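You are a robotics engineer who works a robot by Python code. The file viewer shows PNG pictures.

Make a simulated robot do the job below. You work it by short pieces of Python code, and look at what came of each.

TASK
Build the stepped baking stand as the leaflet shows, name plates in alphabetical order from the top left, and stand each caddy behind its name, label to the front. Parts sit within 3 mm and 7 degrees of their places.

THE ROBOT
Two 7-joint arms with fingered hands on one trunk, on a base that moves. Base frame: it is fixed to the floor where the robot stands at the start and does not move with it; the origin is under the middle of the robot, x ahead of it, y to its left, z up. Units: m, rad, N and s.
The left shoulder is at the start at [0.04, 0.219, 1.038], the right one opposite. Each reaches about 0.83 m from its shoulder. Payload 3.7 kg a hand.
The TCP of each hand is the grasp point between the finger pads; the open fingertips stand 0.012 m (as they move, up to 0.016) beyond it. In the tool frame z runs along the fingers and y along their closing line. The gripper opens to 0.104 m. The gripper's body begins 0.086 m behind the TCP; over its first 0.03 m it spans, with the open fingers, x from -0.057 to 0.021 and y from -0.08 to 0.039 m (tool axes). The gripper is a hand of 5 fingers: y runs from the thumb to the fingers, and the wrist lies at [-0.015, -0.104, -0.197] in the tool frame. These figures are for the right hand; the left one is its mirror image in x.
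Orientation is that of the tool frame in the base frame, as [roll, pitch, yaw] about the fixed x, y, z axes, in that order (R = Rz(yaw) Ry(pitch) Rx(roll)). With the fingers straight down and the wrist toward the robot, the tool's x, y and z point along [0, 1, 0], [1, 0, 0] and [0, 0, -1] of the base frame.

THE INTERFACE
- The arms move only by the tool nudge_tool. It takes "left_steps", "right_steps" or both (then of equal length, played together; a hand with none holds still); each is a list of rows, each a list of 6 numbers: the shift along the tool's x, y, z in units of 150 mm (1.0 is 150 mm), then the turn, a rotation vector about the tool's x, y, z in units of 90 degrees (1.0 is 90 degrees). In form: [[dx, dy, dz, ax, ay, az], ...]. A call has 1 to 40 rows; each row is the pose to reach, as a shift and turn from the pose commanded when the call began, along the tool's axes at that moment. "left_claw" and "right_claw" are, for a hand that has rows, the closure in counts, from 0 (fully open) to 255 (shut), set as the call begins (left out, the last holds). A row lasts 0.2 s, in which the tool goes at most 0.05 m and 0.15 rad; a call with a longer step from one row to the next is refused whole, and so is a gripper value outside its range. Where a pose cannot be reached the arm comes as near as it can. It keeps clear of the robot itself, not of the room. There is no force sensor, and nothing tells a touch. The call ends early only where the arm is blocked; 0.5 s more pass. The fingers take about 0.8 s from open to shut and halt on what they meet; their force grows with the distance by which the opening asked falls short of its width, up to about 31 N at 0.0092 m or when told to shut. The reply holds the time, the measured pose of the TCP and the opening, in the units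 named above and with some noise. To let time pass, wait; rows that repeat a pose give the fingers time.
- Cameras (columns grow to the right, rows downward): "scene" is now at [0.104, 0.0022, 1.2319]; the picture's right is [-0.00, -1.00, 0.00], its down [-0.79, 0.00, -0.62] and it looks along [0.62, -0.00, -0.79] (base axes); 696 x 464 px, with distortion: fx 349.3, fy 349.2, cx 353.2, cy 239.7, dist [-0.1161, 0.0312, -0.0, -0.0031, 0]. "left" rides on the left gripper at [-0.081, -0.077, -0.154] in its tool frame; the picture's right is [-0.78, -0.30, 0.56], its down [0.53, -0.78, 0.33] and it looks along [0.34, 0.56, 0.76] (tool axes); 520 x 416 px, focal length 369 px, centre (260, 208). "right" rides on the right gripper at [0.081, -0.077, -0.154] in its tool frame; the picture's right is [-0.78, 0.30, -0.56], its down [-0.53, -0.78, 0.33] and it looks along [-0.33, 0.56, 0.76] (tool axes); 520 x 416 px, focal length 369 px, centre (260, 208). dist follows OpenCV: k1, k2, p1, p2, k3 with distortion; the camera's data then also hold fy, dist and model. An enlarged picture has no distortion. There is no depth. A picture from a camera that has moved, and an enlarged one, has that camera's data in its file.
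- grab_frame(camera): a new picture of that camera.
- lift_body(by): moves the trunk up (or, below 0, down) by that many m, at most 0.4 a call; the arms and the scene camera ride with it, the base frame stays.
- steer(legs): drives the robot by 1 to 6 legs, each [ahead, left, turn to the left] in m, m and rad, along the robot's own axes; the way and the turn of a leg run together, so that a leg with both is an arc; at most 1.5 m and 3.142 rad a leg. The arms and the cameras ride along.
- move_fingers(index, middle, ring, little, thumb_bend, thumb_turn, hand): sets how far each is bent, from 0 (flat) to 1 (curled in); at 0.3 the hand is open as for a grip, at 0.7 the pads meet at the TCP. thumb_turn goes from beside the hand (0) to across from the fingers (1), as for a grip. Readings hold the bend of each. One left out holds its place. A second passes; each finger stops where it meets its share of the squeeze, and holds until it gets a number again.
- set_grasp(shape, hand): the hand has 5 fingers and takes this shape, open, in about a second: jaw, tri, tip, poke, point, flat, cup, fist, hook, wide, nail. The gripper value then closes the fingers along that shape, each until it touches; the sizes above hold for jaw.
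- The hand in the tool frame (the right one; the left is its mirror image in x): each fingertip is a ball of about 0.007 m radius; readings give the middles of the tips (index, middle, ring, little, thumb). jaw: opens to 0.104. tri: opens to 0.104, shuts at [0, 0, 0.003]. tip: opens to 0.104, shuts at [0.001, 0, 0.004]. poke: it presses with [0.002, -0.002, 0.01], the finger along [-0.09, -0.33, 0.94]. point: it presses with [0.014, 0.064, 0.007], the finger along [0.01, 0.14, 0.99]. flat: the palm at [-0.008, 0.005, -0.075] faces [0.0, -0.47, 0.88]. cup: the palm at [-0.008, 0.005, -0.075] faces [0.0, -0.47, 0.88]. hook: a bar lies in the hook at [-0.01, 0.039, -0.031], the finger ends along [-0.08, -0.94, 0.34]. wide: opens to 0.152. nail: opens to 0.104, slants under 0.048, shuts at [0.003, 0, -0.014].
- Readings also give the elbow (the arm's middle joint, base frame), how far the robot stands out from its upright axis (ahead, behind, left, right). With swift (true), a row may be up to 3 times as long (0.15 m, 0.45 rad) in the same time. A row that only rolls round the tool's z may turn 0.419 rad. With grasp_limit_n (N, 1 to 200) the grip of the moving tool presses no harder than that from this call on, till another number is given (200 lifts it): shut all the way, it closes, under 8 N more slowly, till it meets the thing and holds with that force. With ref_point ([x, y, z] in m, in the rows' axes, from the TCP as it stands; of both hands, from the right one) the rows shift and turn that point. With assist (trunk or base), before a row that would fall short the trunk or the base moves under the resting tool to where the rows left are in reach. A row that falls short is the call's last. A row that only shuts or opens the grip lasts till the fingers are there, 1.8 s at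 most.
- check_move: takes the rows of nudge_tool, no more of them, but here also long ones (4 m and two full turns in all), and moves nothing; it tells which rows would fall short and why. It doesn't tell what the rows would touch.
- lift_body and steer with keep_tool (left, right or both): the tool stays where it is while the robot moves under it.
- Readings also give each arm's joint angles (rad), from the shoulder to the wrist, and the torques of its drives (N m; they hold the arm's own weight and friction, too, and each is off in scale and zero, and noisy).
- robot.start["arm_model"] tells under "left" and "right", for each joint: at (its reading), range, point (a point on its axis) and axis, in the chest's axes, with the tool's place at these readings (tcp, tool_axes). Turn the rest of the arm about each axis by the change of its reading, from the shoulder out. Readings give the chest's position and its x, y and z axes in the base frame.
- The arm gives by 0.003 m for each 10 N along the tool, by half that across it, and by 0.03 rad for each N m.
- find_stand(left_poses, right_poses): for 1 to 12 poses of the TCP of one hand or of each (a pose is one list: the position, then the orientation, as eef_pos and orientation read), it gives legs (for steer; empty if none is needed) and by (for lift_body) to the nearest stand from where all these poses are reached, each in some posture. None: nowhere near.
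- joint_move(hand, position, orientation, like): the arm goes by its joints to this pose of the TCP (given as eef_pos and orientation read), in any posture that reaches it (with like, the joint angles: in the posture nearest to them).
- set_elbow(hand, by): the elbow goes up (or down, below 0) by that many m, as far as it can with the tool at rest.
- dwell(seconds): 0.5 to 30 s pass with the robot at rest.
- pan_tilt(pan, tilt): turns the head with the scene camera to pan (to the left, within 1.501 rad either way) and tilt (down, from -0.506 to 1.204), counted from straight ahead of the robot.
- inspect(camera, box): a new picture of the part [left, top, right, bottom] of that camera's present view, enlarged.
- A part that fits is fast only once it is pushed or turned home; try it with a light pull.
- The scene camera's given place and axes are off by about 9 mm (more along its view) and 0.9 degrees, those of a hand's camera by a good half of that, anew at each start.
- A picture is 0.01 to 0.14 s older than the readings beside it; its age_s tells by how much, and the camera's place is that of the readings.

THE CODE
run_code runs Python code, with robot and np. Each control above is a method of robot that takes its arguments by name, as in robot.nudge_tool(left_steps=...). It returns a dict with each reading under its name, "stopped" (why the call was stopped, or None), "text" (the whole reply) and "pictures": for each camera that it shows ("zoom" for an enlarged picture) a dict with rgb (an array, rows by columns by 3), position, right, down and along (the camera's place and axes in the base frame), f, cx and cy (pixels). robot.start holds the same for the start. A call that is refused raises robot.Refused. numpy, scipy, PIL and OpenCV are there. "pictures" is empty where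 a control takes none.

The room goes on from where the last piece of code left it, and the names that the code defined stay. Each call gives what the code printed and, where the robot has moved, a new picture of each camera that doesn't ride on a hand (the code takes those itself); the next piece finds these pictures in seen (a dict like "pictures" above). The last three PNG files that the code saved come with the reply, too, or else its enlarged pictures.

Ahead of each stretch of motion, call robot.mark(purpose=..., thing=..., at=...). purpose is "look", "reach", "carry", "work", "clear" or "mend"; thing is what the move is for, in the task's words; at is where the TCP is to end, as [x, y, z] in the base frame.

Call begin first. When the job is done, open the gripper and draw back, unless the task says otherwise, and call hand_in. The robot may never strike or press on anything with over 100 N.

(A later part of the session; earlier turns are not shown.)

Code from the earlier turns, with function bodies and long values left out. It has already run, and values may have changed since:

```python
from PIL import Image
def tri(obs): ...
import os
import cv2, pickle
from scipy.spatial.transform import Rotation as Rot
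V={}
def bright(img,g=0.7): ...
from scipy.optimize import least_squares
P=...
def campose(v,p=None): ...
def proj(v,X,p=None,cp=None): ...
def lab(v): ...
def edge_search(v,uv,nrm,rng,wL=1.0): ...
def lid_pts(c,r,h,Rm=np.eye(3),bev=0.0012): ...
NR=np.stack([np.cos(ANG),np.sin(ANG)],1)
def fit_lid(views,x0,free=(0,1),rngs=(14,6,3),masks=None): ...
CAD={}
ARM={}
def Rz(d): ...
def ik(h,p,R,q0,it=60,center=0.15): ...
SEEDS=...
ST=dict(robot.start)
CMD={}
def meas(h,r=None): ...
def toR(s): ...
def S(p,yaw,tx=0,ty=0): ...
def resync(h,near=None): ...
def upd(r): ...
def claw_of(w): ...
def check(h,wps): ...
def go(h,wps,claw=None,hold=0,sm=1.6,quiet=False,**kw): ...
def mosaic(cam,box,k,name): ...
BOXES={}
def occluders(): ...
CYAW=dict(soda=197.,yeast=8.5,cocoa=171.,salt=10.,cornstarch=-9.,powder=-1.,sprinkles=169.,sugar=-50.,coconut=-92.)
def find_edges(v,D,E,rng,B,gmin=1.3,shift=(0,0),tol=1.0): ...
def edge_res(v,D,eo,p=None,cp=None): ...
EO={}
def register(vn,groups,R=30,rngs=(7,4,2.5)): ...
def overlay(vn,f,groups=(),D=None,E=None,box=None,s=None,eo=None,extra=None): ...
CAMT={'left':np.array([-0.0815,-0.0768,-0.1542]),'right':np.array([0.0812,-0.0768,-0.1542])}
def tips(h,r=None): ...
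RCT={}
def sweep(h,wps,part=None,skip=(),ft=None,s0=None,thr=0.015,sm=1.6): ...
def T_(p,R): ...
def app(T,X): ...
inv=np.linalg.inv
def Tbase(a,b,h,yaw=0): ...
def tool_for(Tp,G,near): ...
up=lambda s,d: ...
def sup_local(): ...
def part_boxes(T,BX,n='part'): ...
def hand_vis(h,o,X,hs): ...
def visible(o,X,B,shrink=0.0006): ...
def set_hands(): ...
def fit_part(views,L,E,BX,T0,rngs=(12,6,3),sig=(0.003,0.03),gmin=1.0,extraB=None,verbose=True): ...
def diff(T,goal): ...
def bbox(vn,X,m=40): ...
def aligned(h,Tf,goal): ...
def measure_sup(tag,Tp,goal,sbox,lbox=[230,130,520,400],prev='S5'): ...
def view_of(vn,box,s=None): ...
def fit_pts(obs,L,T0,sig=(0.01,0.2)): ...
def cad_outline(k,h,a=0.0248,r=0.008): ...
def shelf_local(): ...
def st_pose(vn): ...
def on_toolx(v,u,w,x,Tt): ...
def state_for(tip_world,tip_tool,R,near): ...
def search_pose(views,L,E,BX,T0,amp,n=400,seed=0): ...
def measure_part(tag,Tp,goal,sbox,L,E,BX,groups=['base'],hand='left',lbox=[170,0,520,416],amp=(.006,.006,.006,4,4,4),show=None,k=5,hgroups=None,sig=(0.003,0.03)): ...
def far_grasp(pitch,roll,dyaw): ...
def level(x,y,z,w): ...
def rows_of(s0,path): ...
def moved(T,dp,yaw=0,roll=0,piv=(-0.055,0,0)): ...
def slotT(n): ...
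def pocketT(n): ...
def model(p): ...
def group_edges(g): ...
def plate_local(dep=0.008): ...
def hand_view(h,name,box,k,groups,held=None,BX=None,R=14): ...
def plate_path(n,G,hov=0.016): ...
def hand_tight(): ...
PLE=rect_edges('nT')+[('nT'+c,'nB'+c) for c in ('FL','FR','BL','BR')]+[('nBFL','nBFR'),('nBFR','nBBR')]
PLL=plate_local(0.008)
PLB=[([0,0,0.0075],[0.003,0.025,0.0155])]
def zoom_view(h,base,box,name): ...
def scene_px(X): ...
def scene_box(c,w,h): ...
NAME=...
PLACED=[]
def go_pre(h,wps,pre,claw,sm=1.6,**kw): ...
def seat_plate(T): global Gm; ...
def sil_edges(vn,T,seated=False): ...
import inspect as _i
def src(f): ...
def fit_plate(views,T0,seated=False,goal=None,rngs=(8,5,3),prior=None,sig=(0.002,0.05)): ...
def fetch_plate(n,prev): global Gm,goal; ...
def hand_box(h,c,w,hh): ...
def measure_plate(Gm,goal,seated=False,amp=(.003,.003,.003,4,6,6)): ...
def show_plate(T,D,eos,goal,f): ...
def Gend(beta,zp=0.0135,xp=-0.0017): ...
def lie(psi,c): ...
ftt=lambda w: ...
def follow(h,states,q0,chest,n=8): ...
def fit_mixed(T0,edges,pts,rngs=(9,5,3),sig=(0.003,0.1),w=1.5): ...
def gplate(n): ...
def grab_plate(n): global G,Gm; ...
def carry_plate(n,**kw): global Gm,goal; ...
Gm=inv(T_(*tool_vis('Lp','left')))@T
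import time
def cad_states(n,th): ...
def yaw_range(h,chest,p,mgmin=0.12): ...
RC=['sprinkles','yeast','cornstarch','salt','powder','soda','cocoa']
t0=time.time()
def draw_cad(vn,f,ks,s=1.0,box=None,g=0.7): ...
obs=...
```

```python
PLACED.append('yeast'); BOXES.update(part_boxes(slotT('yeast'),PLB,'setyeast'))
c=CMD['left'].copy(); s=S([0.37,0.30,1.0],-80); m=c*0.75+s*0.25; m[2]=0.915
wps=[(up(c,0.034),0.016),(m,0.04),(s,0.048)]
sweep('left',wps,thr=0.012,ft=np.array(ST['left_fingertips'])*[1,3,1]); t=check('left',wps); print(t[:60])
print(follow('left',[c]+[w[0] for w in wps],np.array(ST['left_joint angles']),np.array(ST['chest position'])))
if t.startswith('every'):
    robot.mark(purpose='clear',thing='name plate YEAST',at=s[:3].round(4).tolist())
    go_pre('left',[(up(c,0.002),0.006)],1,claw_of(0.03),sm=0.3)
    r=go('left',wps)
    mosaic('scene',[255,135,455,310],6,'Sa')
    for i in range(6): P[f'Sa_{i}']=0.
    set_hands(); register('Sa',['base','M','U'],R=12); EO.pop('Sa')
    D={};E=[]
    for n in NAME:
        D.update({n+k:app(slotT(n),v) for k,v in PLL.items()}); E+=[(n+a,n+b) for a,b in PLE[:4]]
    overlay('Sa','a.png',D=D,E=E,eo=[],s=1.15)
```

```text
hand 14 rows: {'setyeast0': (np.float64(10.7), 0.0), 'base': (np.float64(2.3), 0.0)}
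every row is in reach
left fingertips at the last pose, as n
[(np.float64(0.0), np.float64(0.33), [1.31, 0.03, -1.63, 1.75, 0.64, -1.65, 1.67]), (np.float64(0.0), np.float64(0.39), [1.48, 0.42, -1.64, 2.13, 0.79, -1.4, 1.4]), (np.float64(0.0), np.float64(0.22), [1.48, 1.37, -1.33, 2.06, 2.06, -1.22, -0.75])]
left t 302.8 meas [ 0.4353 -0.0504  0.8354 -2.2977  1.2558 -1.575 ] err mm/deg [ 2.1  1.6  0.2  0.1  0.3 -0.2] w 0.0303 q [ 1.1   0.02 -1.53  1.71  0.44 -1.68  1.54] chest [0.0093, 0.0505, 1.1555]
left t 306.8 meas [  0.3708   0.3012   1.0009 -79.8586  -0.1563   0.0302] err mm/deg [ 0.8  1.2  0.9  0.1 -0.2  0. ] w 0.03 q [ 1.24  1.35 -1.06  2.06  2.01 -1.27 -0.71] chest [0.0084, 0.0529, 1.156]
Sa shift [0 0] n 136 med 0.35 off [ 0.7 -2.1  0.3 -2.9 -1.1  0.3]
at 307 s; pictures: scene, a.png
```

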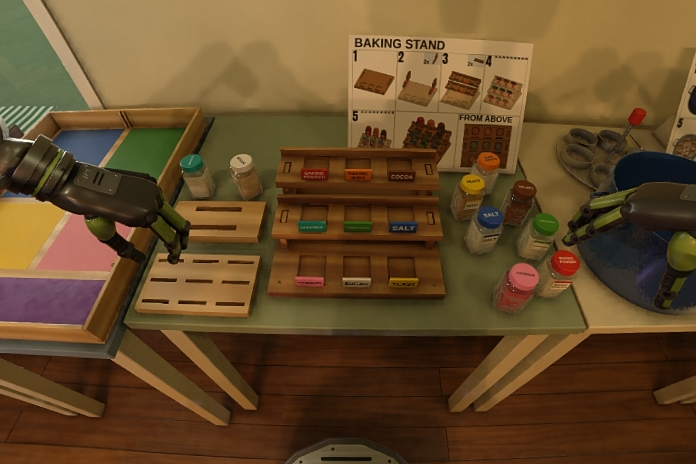

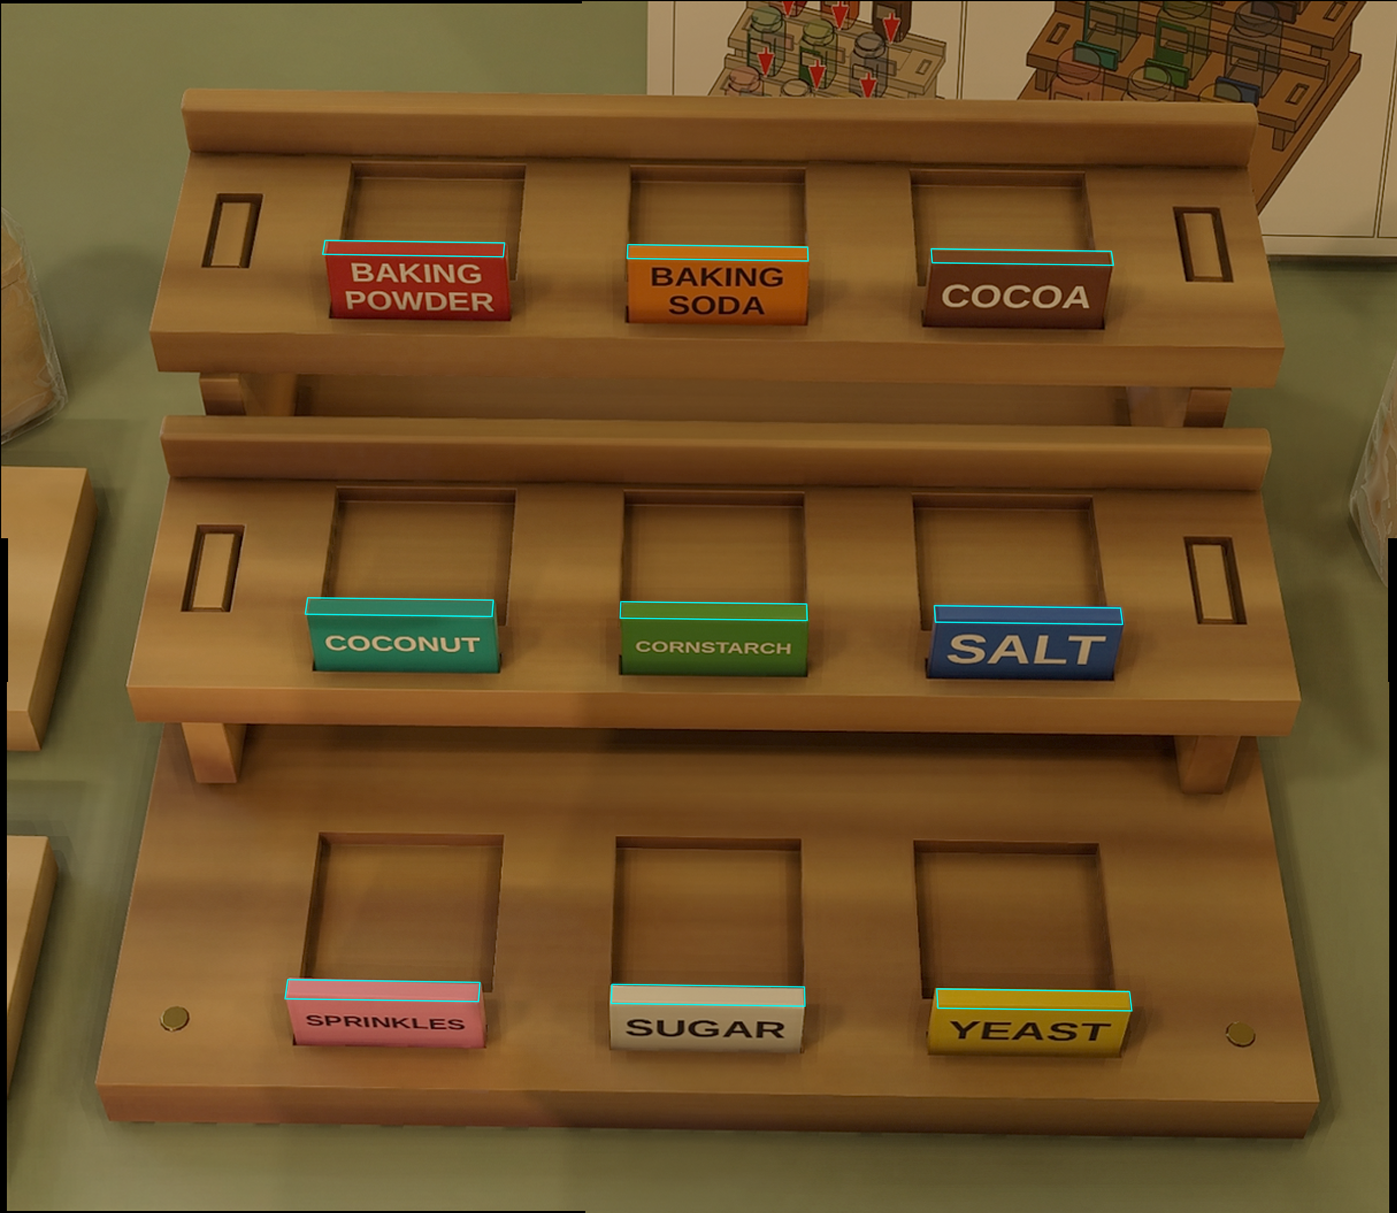

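```python
CH=0.0925; CA=0.0248; PD=0.0055
LAB0=dict(w=0.016,z0=0.037,z1=0.060,z2=0.056,a=CA); LABP={}
def lab_pts(lp):
    a,w=-lp['a'],lp['w']; return {'TL':[a,w,lp['z1']],'TR':[a,-w,lp['z1']],'ML':[a,w,lp['z2']],'MR':[a,-w,lp['z2']],'BL':[a,w,lp['z0']],'BR':[a,-w,lp['z0']]}
LABE=[('TL','TR'),('ML','MR'),('BL','BR'),('TL','BL'),('TR','BR')]
def labD(T,lp): return {k:app(T,np.array(v)) for k,v in lab_pts(lp).items()}
LIDL=lid_pts(np.array([0,0,CH]),0.0235,0.0144)
CADB=[([0,0,0.036],[0.0245,0.0245,0.036]),([0,0,0.082],[0.021,0.021,0.0105])]
def body_pts(h,a=CA,r=0.008):
    t=np.linspace(0,np.pi/2,6);q=np.vstack([np.stack([(a-r)+r*np.cos(t),(a-r)+r*np.sin(t),0*t+h],1)@Rz(90*i).T for i in range(4)]);return np.vstack([q,q[:1]])
CADC=np.vstack([body_pts(h) for h in (0,0.015,0.03,0.05,0.068)]+[LIDL[::10]])
def cadT(n): return T_(np.r_[CAD[n][:2],CAD[n][2]-CH],Rz(CYAW[n]))
def lid_edges(vn,T,rng,B):
    v=V[vn];cp=campose(v);X=app(T,LIDL);uv=proj(v,X,cp=cp);i=np.argmax(uv@NR.T,0);s=uv[i]
    e,g=edge_search(v,s,NR,rng,wL=0.5);H,W=v['rgb'].shape[:2]
    ok=(g>1.2)&(s[:,0]>rng+4)&(s[:,1]>rng+4)&(s[:,0]<W-rng-4)&(s[:,1]<H-rng-4)&visible(cp[0],X[i],B)&(np.abs(((e-s)*NR).sum(1))<rng-0.3)
    # leave out rim points right at a fingertip
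    for h in ('left','right'):
        for t in tips(h)[[0,1,4]]:
            u=proj(v,t[None],cp=cp)[0]; ok&=np.linalg.norm(s-u,axis=1)>0.0085*v['f']/np.linalg.norm(t-cp[0])
    return e,ok
def fit_cad(views,T0,lp,n=None,sig=(.002,.002,.001,.03,.03,.05),lsig=None,rngs=(0.003,0.0015,0.0008),prior=None,verbose=True):
    prior=T0 if prior is None else prior; lk=list(LAB0); l0=np.array([lp[k] for k in lk]); ls=np.array([1e-6]*5 if lsig is None else lsig)
    d=inv(prior)@T0; x=np.r_[d[:3,3],Rot.from_matrix(d[:3,:3]).as_rotvec(),np.zeros(5)]; sg=np.r_[sig,ls]
    mk=lambda x:prior@T_(x[:3],Rot.from_rotvec(x[3:6]).as_matrix()); mkl=lambda x:dict(zip(lk,l0+x[6:]))
    B={k:b for k,b in occluders().items() if k!='c'+str(n) and not k.startswith('held')}
    for rg in rngs:
        T=mk(x);D=labD(T,mkl(x));cps={vn:campose(V[vn]) for vn in views};eos={};les={}
        for vn in views:
            o=app(inv(T),cps[vn][0]);px=V[vn]['f']/np.linalg.norm(o-[0,0,0.06]);rng=max(3,rg*px)
            face=-(o[0]+CA)/np.linalg.norm(o-[-CA,0,0.05])
            eos[vn]=sum([find_edges(V[vn],D,[e],max(2.5,rng*(min(1,0.25+face) if e in LABE[:3] and o[2]>0.15 else 1)),B,gmin=0.9) for e in LABE],[]) if face>0.15 else []
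            les[vn]=lid_edges(vn,T,rng,B)
        x0=x.copy()
        def res(dx):
            x=x0+dx*sg;T=mk(x);D=labD(T,mkl(x));X=app(T,LIDL[::2]);out=[]
            for vn in views:
                if eos[vn]: out.append(edge_res(V[vn],D,eos[vn],cp=cps[vn]))
                e,ok=les[vn]; out.append(0.4*((proj(V[vn],X,cp=cps[vn])@NR.T).max(0)-(e*NR).sum(1))[ok])
            return np.concatenate(out+[x/sg])
        s=least_squares(res,np.zeros(11),loss='cauchy',f_scale=1.0,diff_step=None,x_scale=0.3);x=x0+s.x*sg
    sd=np.sqrt(np.diag(np.linalg.inv(s.jac.T@s.jac)))*sg
    if verbose: print('cad n',{k:(len(eos[k]),int(les[k][1].sum())) for k in views},'med',np.median(np.abs(s.fun[:-11])).round(2),'sd',np.r_[sd[:3]*1000,np.degrees(sd[3:6])].round(2))
    return mk(x),mkl(x),eos,les
def show_cad(T,lp,eos,les,f,goal=None,H=620):
    ims=[]
    for vn in eos:
        v=V[vn];X=app(T,LIDL);uv=proj(v,X);i=np.argmax(uv@NR.T,0);ex=[X[np.r_[i,i[0]]],app(T,body_pts(0.002))]
        D=labD(T,lp);E=list(LABE)
        if goal is not None:
            q=0.02625;D.update({f'g{j}':app(goal,[a*q,b*q,PD]) for j,(a,b) in enumerate([(1,1),(1,-1),(-1,-1),(-1,1)])});E+=[(f'g{j}',f'g{(j+1)%4}') for j in range(4)]
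        b=np.array(bbox(vn,app(T,CADC),40));hh,ww=v['rgb'].shape[:2];b=np.clip(b,0,[ww,hh,ww,hh])
        if b[2]-b[0]<20 or b[3]-b[1]<20: continue
        e,ok=les[vn];overlay(vn,'t1.png',D=D,E=E,eo=eos[vn]+[(0,0,*p) for p in e[ok]],box=b,s=min(H/(b[3]-b[1]),700/(b[2]-b[0])),extra=ex);ims.append(np.array(Image.open('t1.png')));os.remove('t1.png')
    Hh=max(a.shape[0] for a in ims); Image.fromarray(np.hstack([np.pad(x,((0,Hh-x.shape[0]),(0,0),(0,0))) for x in ims])).save(f)
def cgoal(n): return pocketT(n)@T_([0,0,-PD],np.eye(3))
ftc=lambda h,w:np.array([[0.008,w/2+0.007,0.004],[-0.009,w/2+0.007,0.004],[-0.025,-0.005,-0.055],[-0.036,-0.007,-0.063],[0,-w/2-0.007,0.003]])*[1 if h=='right' else -1,1,1]
chest=np.array(ST['chest position']); q=np.array(ST['right_joint angles'])
for th in (0,15,30):
    a,b=cad_states('sprinkles',th); a2,b2=cad_states('yeast',35)
    print(th)
    for o in follow('right',[CMD['right'],up(a,0.05),a,up(a,0.06),up(b,0.04),b,up(b,0.05),up(a2,0.05),a2,up(a2,0.07),up(b2,0.04),b2],q,chest): print('   ',o)
```

```text
0
    (np.float64(0.0), np.float64(0.03), [1.53, 0.88, -1.57, 1.48, 2.03, -1.97, -2.26])
    (np.float64(0.0), np.float64(0.07), [1.52, 0.86, -1.73, 1.45, 2.02, -1.83, -2.34])
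    (np.float64(0.0), np.float64(0.09), [1.66, 0.88, -1.75, 1.48, 2.11, -1.92, -2.29])
    (np.float64(0.0), np.float64(0.27), [1.57, 0.14, -1.63, 1.76, 0.92, -1.55, 1.65])
    (np.float64(0.0), np.float64(0.47), [1.53, 0.13, -1.72, 1.74, 0.86, -1.49, 1.69])
    (np.float64(0.0), np.float64(0.5), [1.65, 0.13, -1.68, 1.76, 0.98, -1.51, 1.67])
    (np.float64(0.0), np.float64(0.61), [1.42, 0.76, -1.36, 1.14, 1.7, -1.03, -0.47])
    (np.float64(0.0), np.float64(0.98), [1.23, 0.72, -1.18, 1.11, 1.57, -1.02, -0.51])
    (np.float64(0.0), np.float64(0.83), [1.31, 0.72, -1.08, 1.14, 1.53, -1.18, -0.45])
    (np.float64(0.0), np.float64(0.47), [1.23, 0.8, -1.23, 2.05, 1.05, -1.22, 0.6])
    (np.float64(0.0), np.float64(0.47), [1.17, 0.81, -1.29, 2.03, 0.96, -1.14, 0.62])
15
    (np.float64(0.0), np.float64(0.01), [1.61, 0.84, -1.71, 1.51, 1.99, -2.0, -2.47])
    (np.float64(0.0), np.float64(0.05), [1.58, 0.81, -1.82, 1.49, 1.96, -1.87, -2.53])
    (np.float64(0.0), np.float64(0.05), [1.72, 0.82, -1.84, 1.52, 2.06, -1.96, -2.5])
    (np.float64(0.0), np.float64(0.18), [1.58, 0.22, -1.65, 1.8, 0.93, -1.36, 1.41])
    (np.float64(0.0), np.float64(0.62), [1.46, 0.22, -1.64, 1.79, 0.81, -1.36, 1.41])
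    (np.float64(0.0), np.float64(0.6), [1.56, 0.22, -1.59, 1.8, 0.93, -1.41, 1.38])
    (np.float64(0.0), np.float64(0.68), [1.39, 0.76, -1.31, 1.14, 1.66, -1.05, -0.46])
    (np.float64(0.0), np.float64(0.96), [1.22, 0.72, -1.15, 1.11, 1.55, -1.03, -0.51])
    (np.float64(0.0), np.float64(0.82), [1.31, 0.72, -1.07, 1.14, 1.52, -1.19, -0.45])
    (np.float64(0.0), np.float64(0.47), [1.23, 0.8, -1.22, 2.05, 1.05, -1.23, 0.6])
    (np.float64(0.0), np.float64(0.47), [1.17, 0.81, -1.28, 2.03, 0.96, -1.14, 0.61])
30
    (np.float64(0.0), np.float64(0.01), [1.69, 0.8, -1.82, 1.57, 1.93, -2.0, -2.68])
    (np.float64(0.0), np.float64(0.04), [1.63, 0.78, -1.89, 1.55, 1.88, -1.88, -2.71])
    (np.float64(0.0), np.float64(0.04), [1.77, 0.79, -1.91, 1.57, 1.98, -1.97, -2.69])
    (np.float64(0.0), np.float64(0.12), [1.61, 0.29, -1.67, 1.81, 1.0, -1.16, 1.15])
    (np.float64(0.0), np.float64(0.69), [1.41, 0.29, -1.58, 1.79, 0.85, -1.21, 1.09])
    (np.float64(0.0), np.float64(0.69), [1.48, 0.29, -1.5, 1.81, 0.95, -1.29, 1.05])
    (np.float64(0.0), np.float64(0.69), [1.36, 0.75, -1.25, 1.14, 1.62, -1.08, -0.46])
    (np.float64(0.0), np.float64(0.93), [1.21, 0.71, -1.13, 1.11, 1.53, -1.05, -0.51])
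    (np.float64(0.0), np.float64(0.81), [1.3, 0.72, -1.06, 1.14, 1.51, -1.19, -0.45])
    (np.float64(0.0), np.float64(0.47), [1.22, 0.8, -1.21, 2.05, 1.05, -1.23, 0.6])
    (np.float64(0.0), np.float64(0.47), [1.16, 0.81, -1.28, 2.03, 0.96, -1.14, 0.61])
at 307 s; pictures: none, as the robot has not moved
```

```python
def seq_margin(h,n,th,chest,dy=None,zc=None):
    a,b=cad_states(n,th)
    if dy is not None: a[3]=th+dy
    sgn=1 if h=='right' else -1
    q,e,mg=ik(h,b[:3]+[0,0,0.04]-chest,toR(S(b[:3],30*sgn)),SEEDS[h][1],it=40,center=0.25)
    zc=max(b[2]+0.04,0.99) if n not in('sprinkles',) else b[2]+0.04
    a2=a.copy();a2[2]=zc;b2=b.copy();b2[2]=zc;w=9;jm=None;j6=-9
    sts=[S(b2[:3],30*sgn),b2,b,b2,a2,a]
    for k,(u,v) in enumerate(zip(sts[:-1],sts[1:])):
        m=max(1,int(np.ceil(max(np.linalg.norm((v-u)[:3])/0.08,abs(v[3]-u[3])/25))))
        for t in np.linspace(0,1,m+1)[1:]:
            s=u*(1-t)+v*t;q,e,mg=ik(h,s[:3]-chest,toR(s),q,it=14,center=0.25);mg=mg if e<1.5e-3 else -1
            if k>0 and mg<w: w=mg;jm=int(np.argmin(np.minimum(q-ARM[h]['rng'][:,0],ARM[h]['rng'][:,1]-q)))+1
    return round(float(w),2),jm
t0=time.time()
for ch in [(0.11,0.05,1.21),(0.145,0.05,1.21),(0.145,0.05,1.16)]:
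    ch=np.array(ch);print(ch)
    for h,n,ths,dy in [('right','sprinkles',(-20,0,20),None),('right','yeast',(0,35,70),None),('left','sugar',(0,-30),None),('left','coconut',(20,0,-20),None),('right','cornstarch',(0,35),None),('right','salt',(0,35,70),None),('right','powder',(20,50),None),('right','soda',(80,100),-163),('right','cocoa',(-50,-25,0),171),('right','cocoa',(110,),-189)]:
        print('  ',n,{th:seq_margin(h,n,th,ch,dy) for th in ths})
print(time.time()-t0)
```

```text
[0.11 0.05 1.21]
   sprinkles {-20: (0.12, 4), 0: (0.18, 4), 20: (0.14, 6)}
   yeast {0: (0.06, 4), 35: (0.09, 4), 70: (0.28, 4)}
   sugar {0: (0.3, 4), -30: (0.25, 4)}
   coconut {20: (0.33, 6), 0: (-1.0, 4), -20: (-1.0, 6)}
   cornstarch {0: (0.23, 4), 35: (0.34, 4)}
   salt {0: (0.27, 4), 35: (0.41, 4), 70: (0.65, 4)}
   powder {20: (0.16, 4), 50: (0.34, 4)}
   soda {80: (0.16, 6), 100: (0.25, 6)}
   cocoa {-50: (0.05, 6), -25: (-1.0, 6), 0: (-1.0, 6)}
   cocoa {110: (0.09, 6)}
[0.145 0.05  1.21 ]
   sprinkles {-20: (0.0, 4), 0: (0.06, 4), 20: (0.15, 4)}
   yeast {0: (-1.0, 4), 35: (-1.0, 4), 70: (0.15, 4)}
   sugar {0: (0.19, 4), -30: (0.15, 4)}
   coconut {20: (0.29, 6), 0: (0.31, 4), -20: (-1.0, 4)}
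   cornstarch {0: (0.1, 4), 35: (0.21, 4)}
   salt {0: (0.14, 4), 35: (0.27, 4), 70: (0.5, 4)}
   powder {20: (0.04, 4), 50: (0.22, 4)}
   soda {80: (0.14, 6), 100: (0.21, 6)}
   cocoa {-50: (0.11, 6), -25: (-1.0, 6), 0: (-1.0, 6)}
   cocoa {110: (0.06, 6)}
[0.145 0.05  1.16 ]
   sprinkles {-20: (-1.0, 4), 0: (0.03, 4), 20: (0.08, 6)}
   yeast {0: (-1.0, 4), 35: (-1.0, 4), 70: (0.15, 4)}
   sugar {0: (0.19, 4), -30: (0.15, 4)}
   coconut {20: (0.33, 4), 0: (0.3, 4), -20: (0.05, 6)}
   cornstarch {0: (0.1, 4), 35: (0.22, 4)}
   salt {0: (0.14, 4), 35: (0.28, 4), 70: (0.5, 4)}
   powder {20: (0.07, 4), 50: (0.25, 4)}
   soda {80: (0.13, 6), 100: (0.21, 6)}
   cocoa {-50: (0.03, 6), -25: (-1.0, 6), 0: (-1.0, 6)}
   cocoa {110: (0.05, 6)}
10.181901454925537
at 307 s; pictures: none, as the robot has not moved
```

```python
a,b=cad_states('sprinkles',0)
robot.mark(purpose='reach',thing='caddy SPRINKLES',at=a[:3].round(4).tolist())
r=upd(robot.lift_body(by=0.05)); r=upd(robot.steer(legs=[[0.10,0,0]])); print(r['stopped'],r['chest position'],r['robot x, y, heading'])
r=upd(robot.set_grasp(shape='tri',hand='right')); resync('left'); resync('right'); print(CMD, r['right_fingertips'])
mosaic('scene',[200,130,690,440],3,'Sa')
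for i in range(6): P[f'Sa_{i}']=0.
set_hands(); register('Sa',['base','M','U'],R=20); EO.pop('Sa')
overlay('Sa','a.png',groups=['base','M','U'],eo=[])
c=CMD['right']; wps=[(up(a,0.07),0.04),(up(a,0.025),0.02),(a,0.012)]
print(check('right',wps)[:600]); print(follow('right',[c]+[w[0] for w in wps],np.array(ST['right_joint angles']),np.array(ST['chest position'])))
```

```text
None [0.1128, 0.0531, 1.206] [0.1102, 0.0533, 0.001]
{'left': array([  0.4708,   0.3005,   1.0493, -79.8585,  -0.2127,   0.0202]), 'right': array([ 0.4191, -0.2664,  1.099 , 39.8895,  0.0657,  0.0107])} [[0.0081, 0.0578, 0.0027], [-0.0091, 0.0597, 0.0036], [-0.0258, -0.0066, -0.0497], [-0.0375, -0.0087, -0.0546], [-0.0002, -0.0595, 0.0023]]
Sa shift [0 0] n 120 med 0.19 off [ 0.2 -0.2  0.1  0.1 -0.6  0.4]
every row is in reach
right fingertips at the last pose, as now bent (base frame): [[0.355, -0.244, 0.885], [0.357, -0.227, 0.884], [0.426, -0.223, 0.938], [0.429, -0.213, 0.943], [0.471, -0.258, 0.886]]
[(np.float64(0.0), np.float64(0.15), [1.36, 1.13, -1.49, 1.93, 2.0, -1.85, -2.09]), (np.float64(0.0), np.float64(0.18), [1.38, 1.11, -1.65, 1.89, 1.94, -1.73, -2.16]), (np.float64(0.0), np.float64(0.29), [1.31, 1.09, -1.64, 1.86, 1.89, -1.69, -2.18])]
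at 311 s; pictures: scene, a.png
```

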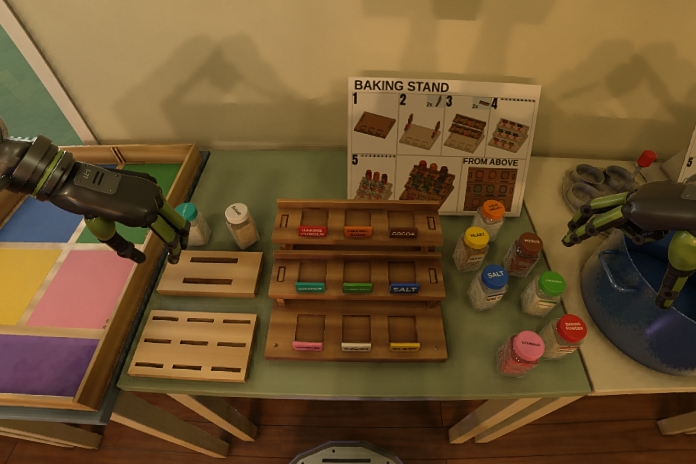

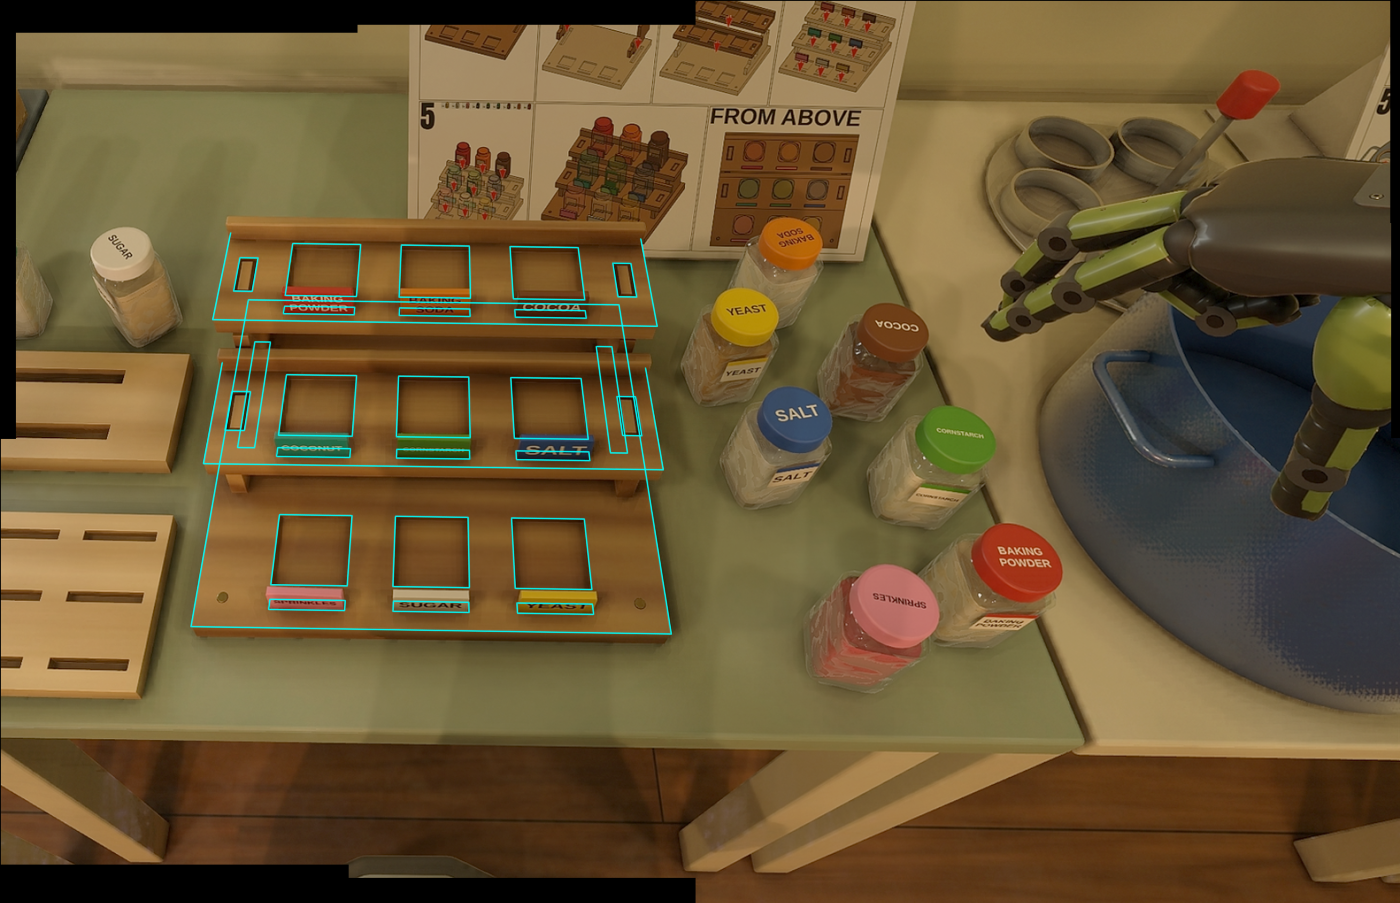

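```python
def sub_view(cam,base,box,k,name):
    mosaic(cam,box,k,name); v=V[name]
    for key in ('position','right','down','along'): v[key]=V[base][key]
    for i in range(6): P[f'{name}_{i}']=P.get(f'{base}_{i}',0.)
    return v
sub_view('scene','Sa',[445,185,610,390],6,'Sc')
for i in range(6): P[f'Rp_{i}']=0.
hand_view('right','Rp',[0,0,400,416],2,['base','M','U'],R=14); sub_view('right','Rp',[0,120,400,416],3,'Rc'); hand_tight()
Image.fromarray(bright(V['Rc']['rgb'],0.7)).save('c.png')
lp=dict(LAB0)
for n in ('salt','powder','cornstarch','yeast'):
    T,l,eos,les=fit_cad(['Sc','Rc'] if n in('salt','powder') else ['Sc'],cadT(n),LAB0,n,sig=(.002,.002,.001,1e-5,1e-5,.05),lsig=[.001,.003,.003,.003,1e-6],rngs=(0.003,0.003,0.0015,0.0008)); print(n,diff(T,cadT(n)),{k:round(v*1000,1) for k,v in l.items()})
    if n in('salt','cornstarch'): show_cad(T,l,eos,les,'a.png' if n=='salt' else 'b.png')
```

```text
Rp shift [-3  0] n 94 med 0.23 off [ 2.4 -0.7  1.2 -0.8 -2.7  1.5]
cad n {'Sc': (10, 72), 'Rc': (10, 72)} med 0.11 sd [0.18 0.14 0.3  0.   0.   0.37]
salt [ 0.27  0.04 -0.07 -0.    0.    0.87] {'w': np.float64(16.1), 'z0': np.float64(37.0), 'z1': np.float64(57.9), 'z2': np.float64(57.9), 'a': np.float64(24.8)}
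cad n {'Sc': (10, 72), 'Rc': (10, 66)} med 0.11 sd [0.17 0.19 0.36 0.   0.   0.4 ]
powder [ 0.46 -0.14 -0.86 -0.    0.    0.97] {'w': np.float64(16.5), 'z0': np.float64(36.3), 'z1': np.float64(57.3), 'z2': np.float64(57.1), 'a': np.float64(24.8)}
cad n {'Sc': (10, 72)} med 0.17 sd [0.79 0.67 1.11 0.   0.   0.51]
cornstarch [ 0.57 -0.21 -0.58  0.    0.    0.21] {'w': np.float64(16.2), 'z0': np.float64(37.3), 'z1': np.float64(58.0), 'z2': np.float64(58.0), 'a': np.float64(24.8)}
cad n {'Sc': (10, 72)} med 0.1 sd [0.66 0.53 0.88 0.   0.   0.59]
yeast [ 0.27  0.09 -0.21 -0.    0.    1.18] {'w': np.float64(16.2), 'z0': np.float64(37.4), 'z1': np.float64(63.3), 'z2': np.float64(58.0), 'a': np.float64(24.8)}
at 311 s; pictures: c.png, a.png, b.png
```

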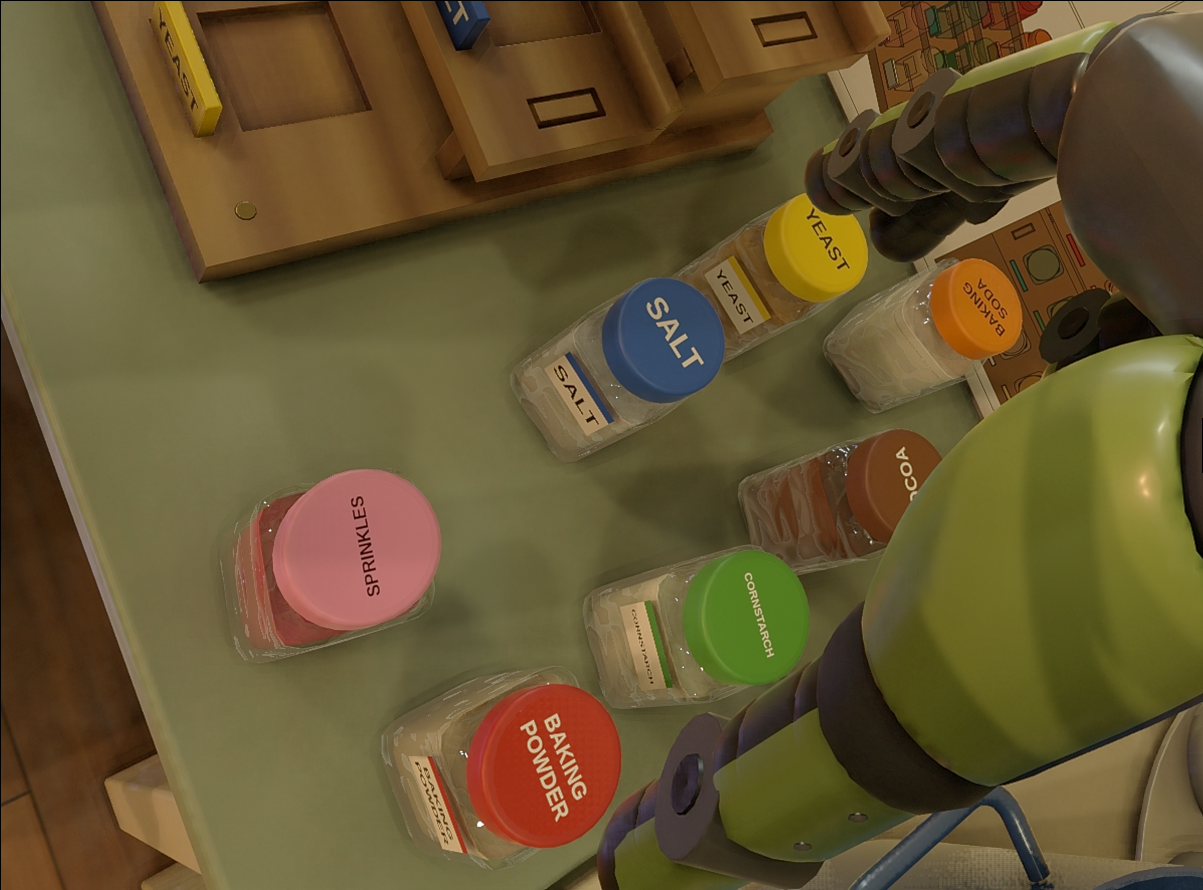

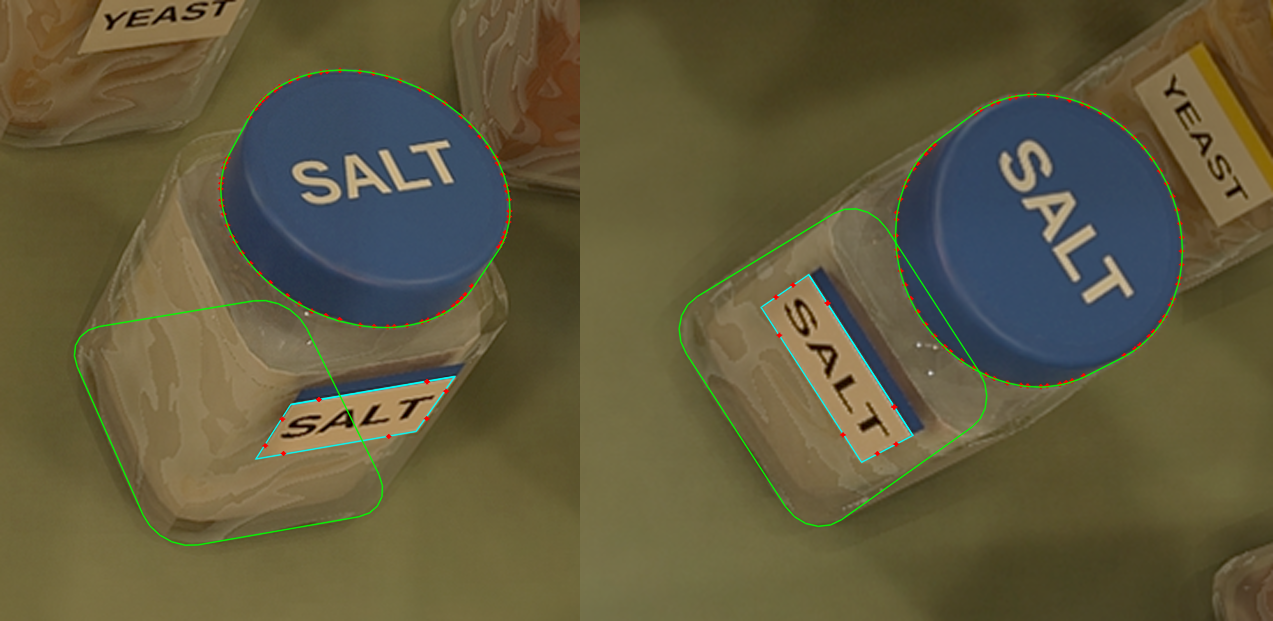

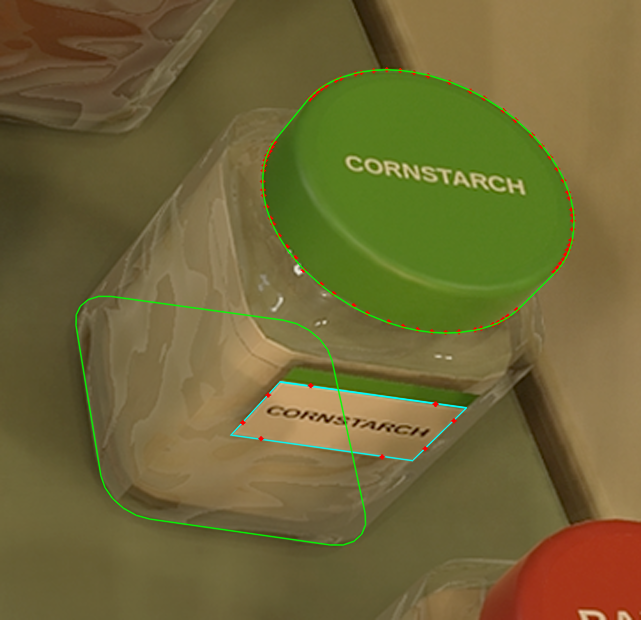

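```python
LAB0.update(w=0.0162,z0=0.0372,z1=0.063,z2=0.0579)
LABE[:]=[('ML','MR'),('BL','BR'),('TL','TR'),('ML','BL'),('MR','BR')]; LABE.pop(2)
s_=_i.getsource(fit_cad).replace('e in LABE[:3]','e in LABE[:2]'); exec(s_)
for n in RC:
    T,l,eos,les=fit_cad(['Sc','Rc'],cadT(n),LAB0,n,sig=(.002,.002,.0004,1e-5,1e-5,.05),rngs=(0.003,0.0015,0.0008)); d=diff(T,cadT(n)); print(n,d)
    CAD[n]=T[:3,3]+[0,0,CH]; CYAW[n]+=d[5]
print({k:(np.round(CAD[k],4),round(CYAW[k],1)) for k in CAD})
ZG=CH-0.0045
def cad_states(n,th,dy=None):
    d=(CYAW[n]+180)%360-180 if dy is None else CYAW[n]+360*round((dy-CYAW[n])/360)
    return S(np.r_[CAD[n][:2],CAD[n][2]-CH+ZG],th+d), S(cgoal(n)[:3,3]+[0,0,ZG],th-0.4)
n='sprinkles'; h='right'; a,b=cad_states(n,5)
wps=[(up(a,0.06),0.04),(up(a,0.02),0.018),(a,0.010)]
sweep(h,wps,ft=ftc(h,0.062),thr=0.015); t=check(h,wps); print(t[:50])
if t.startswith('every'):
    robot.mark(purpose='reach',thing='caddy SPRINKLES',at=a[:3].round(4).tolist())
    r=go(h,wps,claw=claw_of(0.062)); print(r['right_fingertips'])
    def own_view(h,name='Hc'):
        box=[110,170,330,346] if h=='right' else [190,170,410,346]
        set_hands(); mosaic(h,box,4,name); p,Rr=meas(h); v=V[name]; Rn=Rr@RCT[h]; v.update(position=p+Rr@CAMT[h],right=Rn[:,0],down=Rn[:,1],along=Rn[:,2])
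        for i in range(6): P[f'{name}_{i}']=0.
        hand_tight(); return v
    own_view(h)
    T,l,eos,les=fit_cad(['Hc'],cadT(n),LAB0,n,sig=(.002,.002,.0005,1e-5,1e-5,.05),rngs=(0.004,0.002,0.001)); print(diff(T,cadT(n)), (inv(T_(*meas(h)))@T@[0,0,CH,1]).round(4))
    show_cad(T,l,eos,les,'a.png',H=800); Image.fromarray(V['Hc']['rgb']).save('b.png')
```

```text
cad n {'Sc': (0, 72), 'Rc': (0, 72)} med 0.09 sd [0.12 0.1  0.26 0.   0.   2.52]
sprinkles [ 0.23  0.22 -0.15 -0.    0.    0.16]
cad n {'Sc': (8, 72), 'Rc': (8, 48)} med 0.11 sd [0.24 0.17 0.34 0.   0.   0.43]
yeast [ 0.42  0.   -0.29 -0.    0.    1.13]
cad n {'Sc': (8, 72), 'Rc': (8, 72)} med 0.13 sd [0.22 0.15 0.34 0.   0.   0.35]
cornstarch [ 0.54 -0.17 -0.47  0.    0.    0.21]
cad n {'Sc': (8, 72), 'Rc': (8, 72)} med 0.12 sd [0.15 0.13 0.25 0.   0.   0.4 ]
salt [ 0.24  0.05 -0.05 -0.    0.    0.99]
cad n {'Sc': (8, 72), 'Rc': (8, 66)} med 0.12 sd [0.16 0.19 0.36 0.   0.   0.36]
powder [ 0.4  -0.09 -0.79 -0.    0.    0.68]
cad n {'Sc': (0, 72), 'Rc': (0, 72)} med 0.09 sd [0.38 0.3  0.43 0.   0.   2.71]
soda [ 1.06 -0.24 -0.82  0.    0.    0.01]
cad n {'Sc': (0, 72), 'Rc': (0, 45)} med 0.15 sd [0.44 0.23 0.48 0.   0.   2.68]
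cocoa [ 1.28 -0.57 -1.26  0.    0.   -0.02]
{'soda': (array([ 0.7122, -0.2583,  0.892 ]), np.float64(197.0)), 'yeast': (array([ 0.6352, -0.2045,  0.8922]), np.float64(9.6)), 'cocoa': (array([ 0.6223, -0.3129,  0.8912]), np.float64(171.0)), 'salt': (array([ 0.5439, -0.2193,  0.8922]), np.float64(11.0)), 'cornstarch': (array([ 0.529 , -0.3259,  0.8917]), np.float64(-8.8)), 'powder': (array([ 0.4407, -0.3321,  0.8913]), np.float64(-0.3)), 'sprinkles': (array([ 0.4123, -0.2462,  0.8918]), np.float64(169.2)), 'sugar': (array([0.6945, 0.2797, 0.8922]), -50.0), 'coconut': (array([0.6958, 0.3914, 0.8924]), -92.0)}
hand 23 rows: {'csprinkles': (np.float64(6.5), 21.7)}
every row is in reach
right fingertips at the last
right t 316.2 meas [  0.4139  -0.2478   0.8879 174.3164   0.1914   0.1878] err mm/deg [ 1.6 -1.6  0.6  0.2  0.2  0.2] w 0.0617 q [ 1.2   1.08 -1.51  1.86  1.83 -1.78 -2.24] chest [0.1103, 0.0534, 1.2088]
[[0.0089, 0.038, 0.0037], [-0.0092, 0.0377, 0.0035], [-0.0251, -0.0075, -0.0552], [-0.0374, -0.0082, -0.0615], [0.0003, -0.0389, 0.0033]]
cad n {'Hc': (6, 67)} med 0.18 sd [0.14 0.13 0.3  0.   0.   0.22]
[-0.82  0.41  0.58  0.   -0.    0.99] [-0.0017  0.0026 -0.0045  1.    ]
at 316 s; pictures: scene, a.png, b.png
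```

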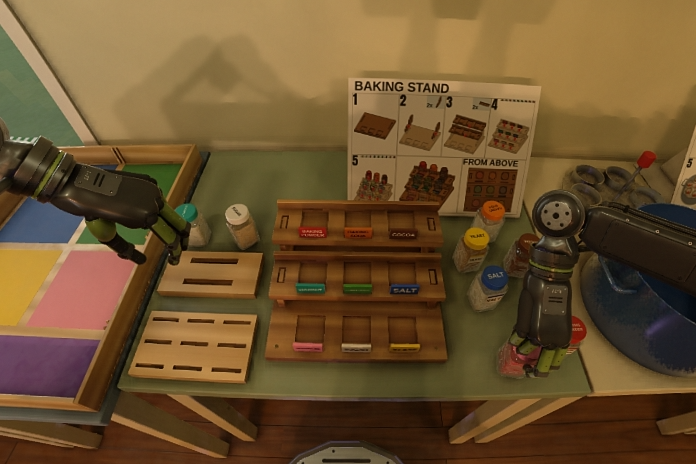

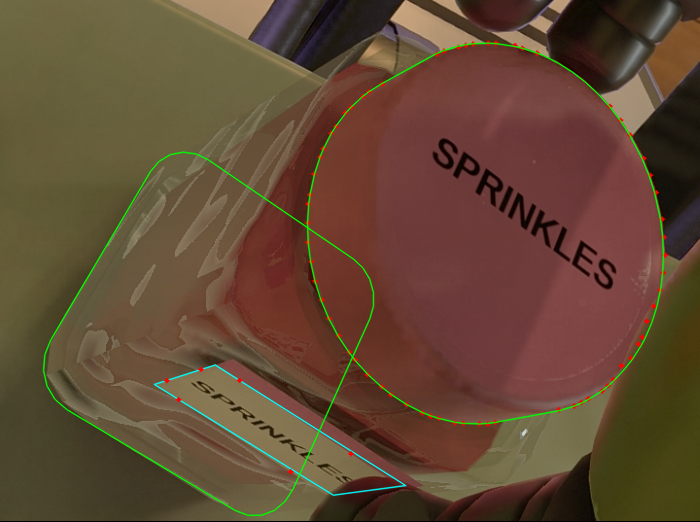

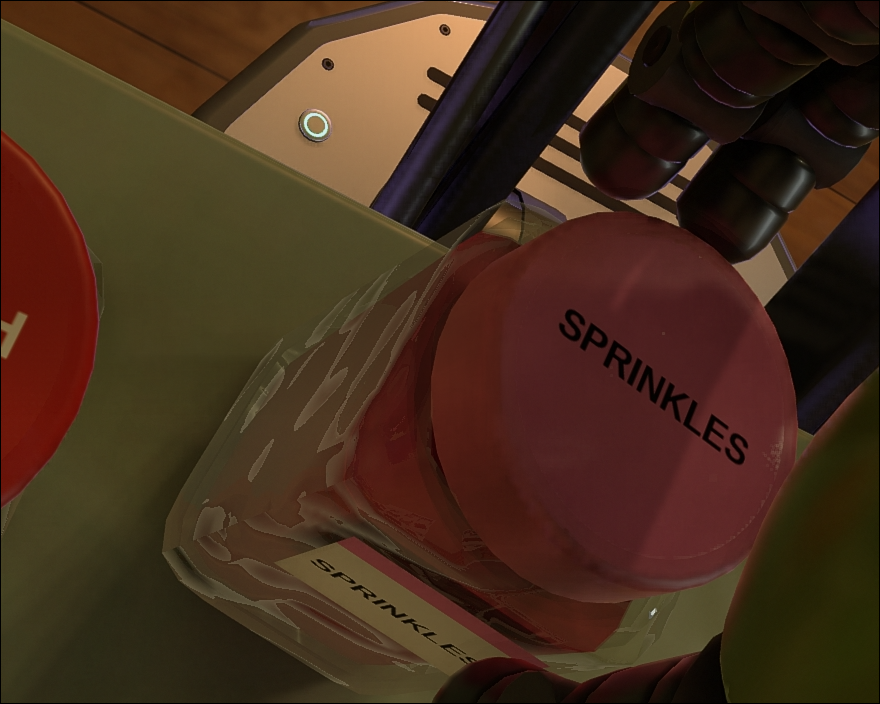

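```python
def own_view(h,name='Hc'):
    box=[130,200,335,385] if h=='right' else [185,200,390,385]
    set_hands(); mosaic(h,box,4,name); p,Rr=meas(h); v=V[name]; Rn=Rr@RCT[h]; v.update(position=p+Rr@CAMT[h],right=Rn[:,0],down=Rn[:,1],along=Rn[:,2])
    for i in range(6): P[f'{name}_{i}']=0.
    hand_tight(); return v
def close_cad(h,n,T,F=14):
    global Gm,Tc0
    e=app(inv(T_(*meas(h))),app(T,[0,0,CH])); d=meas(h)[1]@np.r_[e[:2],0]; d[2]=0
    if np.linalg.norm(d)>0.0012:
        s=CMD[h].copy(); s[:3]+=d*0.85; go(h,[(s,0.003)],sm=0.3,quiet=True)
    r=go(h,[],claw=255,hold=2,grasp_limit_n=F); print(np.array(r[h+'_fingertips'])[[0,1,4]].tolist())
    own_view(h); T2,l,eos,les=fit_cad(['Hc'],T,LAB0,n,sig=(.002,.002,.0005,.02,.02,.05),rngs=(0.003,0.0015,0.0008)); print('shift on closing',diff(T2,T))
    Gm=inv(T_(*meas(h)))@T2; print('lid in tool',app(Gm,[0,0,CH]).round(4)); show_cad(T2,l,eos,les,'a.png',H=700); return T2
T=close_cad(h,n,T)
```

```text
right t 318.7 meas [  0.4114  -0.245    0.888  174.3164   0.1914   0.1878] err mm/deg [ 1.1 -0.4  0.7  0.2  0.2  0.2] w 0.0386 q [ 1.2   1.08 -1.51  1.88  1.83 -1.77 -2.23] chest [0.1104, 0.0534, 1.2088]
[[0.0084, 0.0258, 0.0046], [-0.009, 0.025, 0.0044], [0.0003, -0.029, 0.0036]]
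cad n {'Hc': (6, 35)} med 0.21 sd [0.31 0.81 0.45 0.5  0.24 0.48]
shift on closing [ 1.3   1.15  0.7   0.38 -0.4  -0.86]
lid in tool [ 0.0002 -0.0008 -0.0051]
at 319 s; pictures: scene, a.png
```

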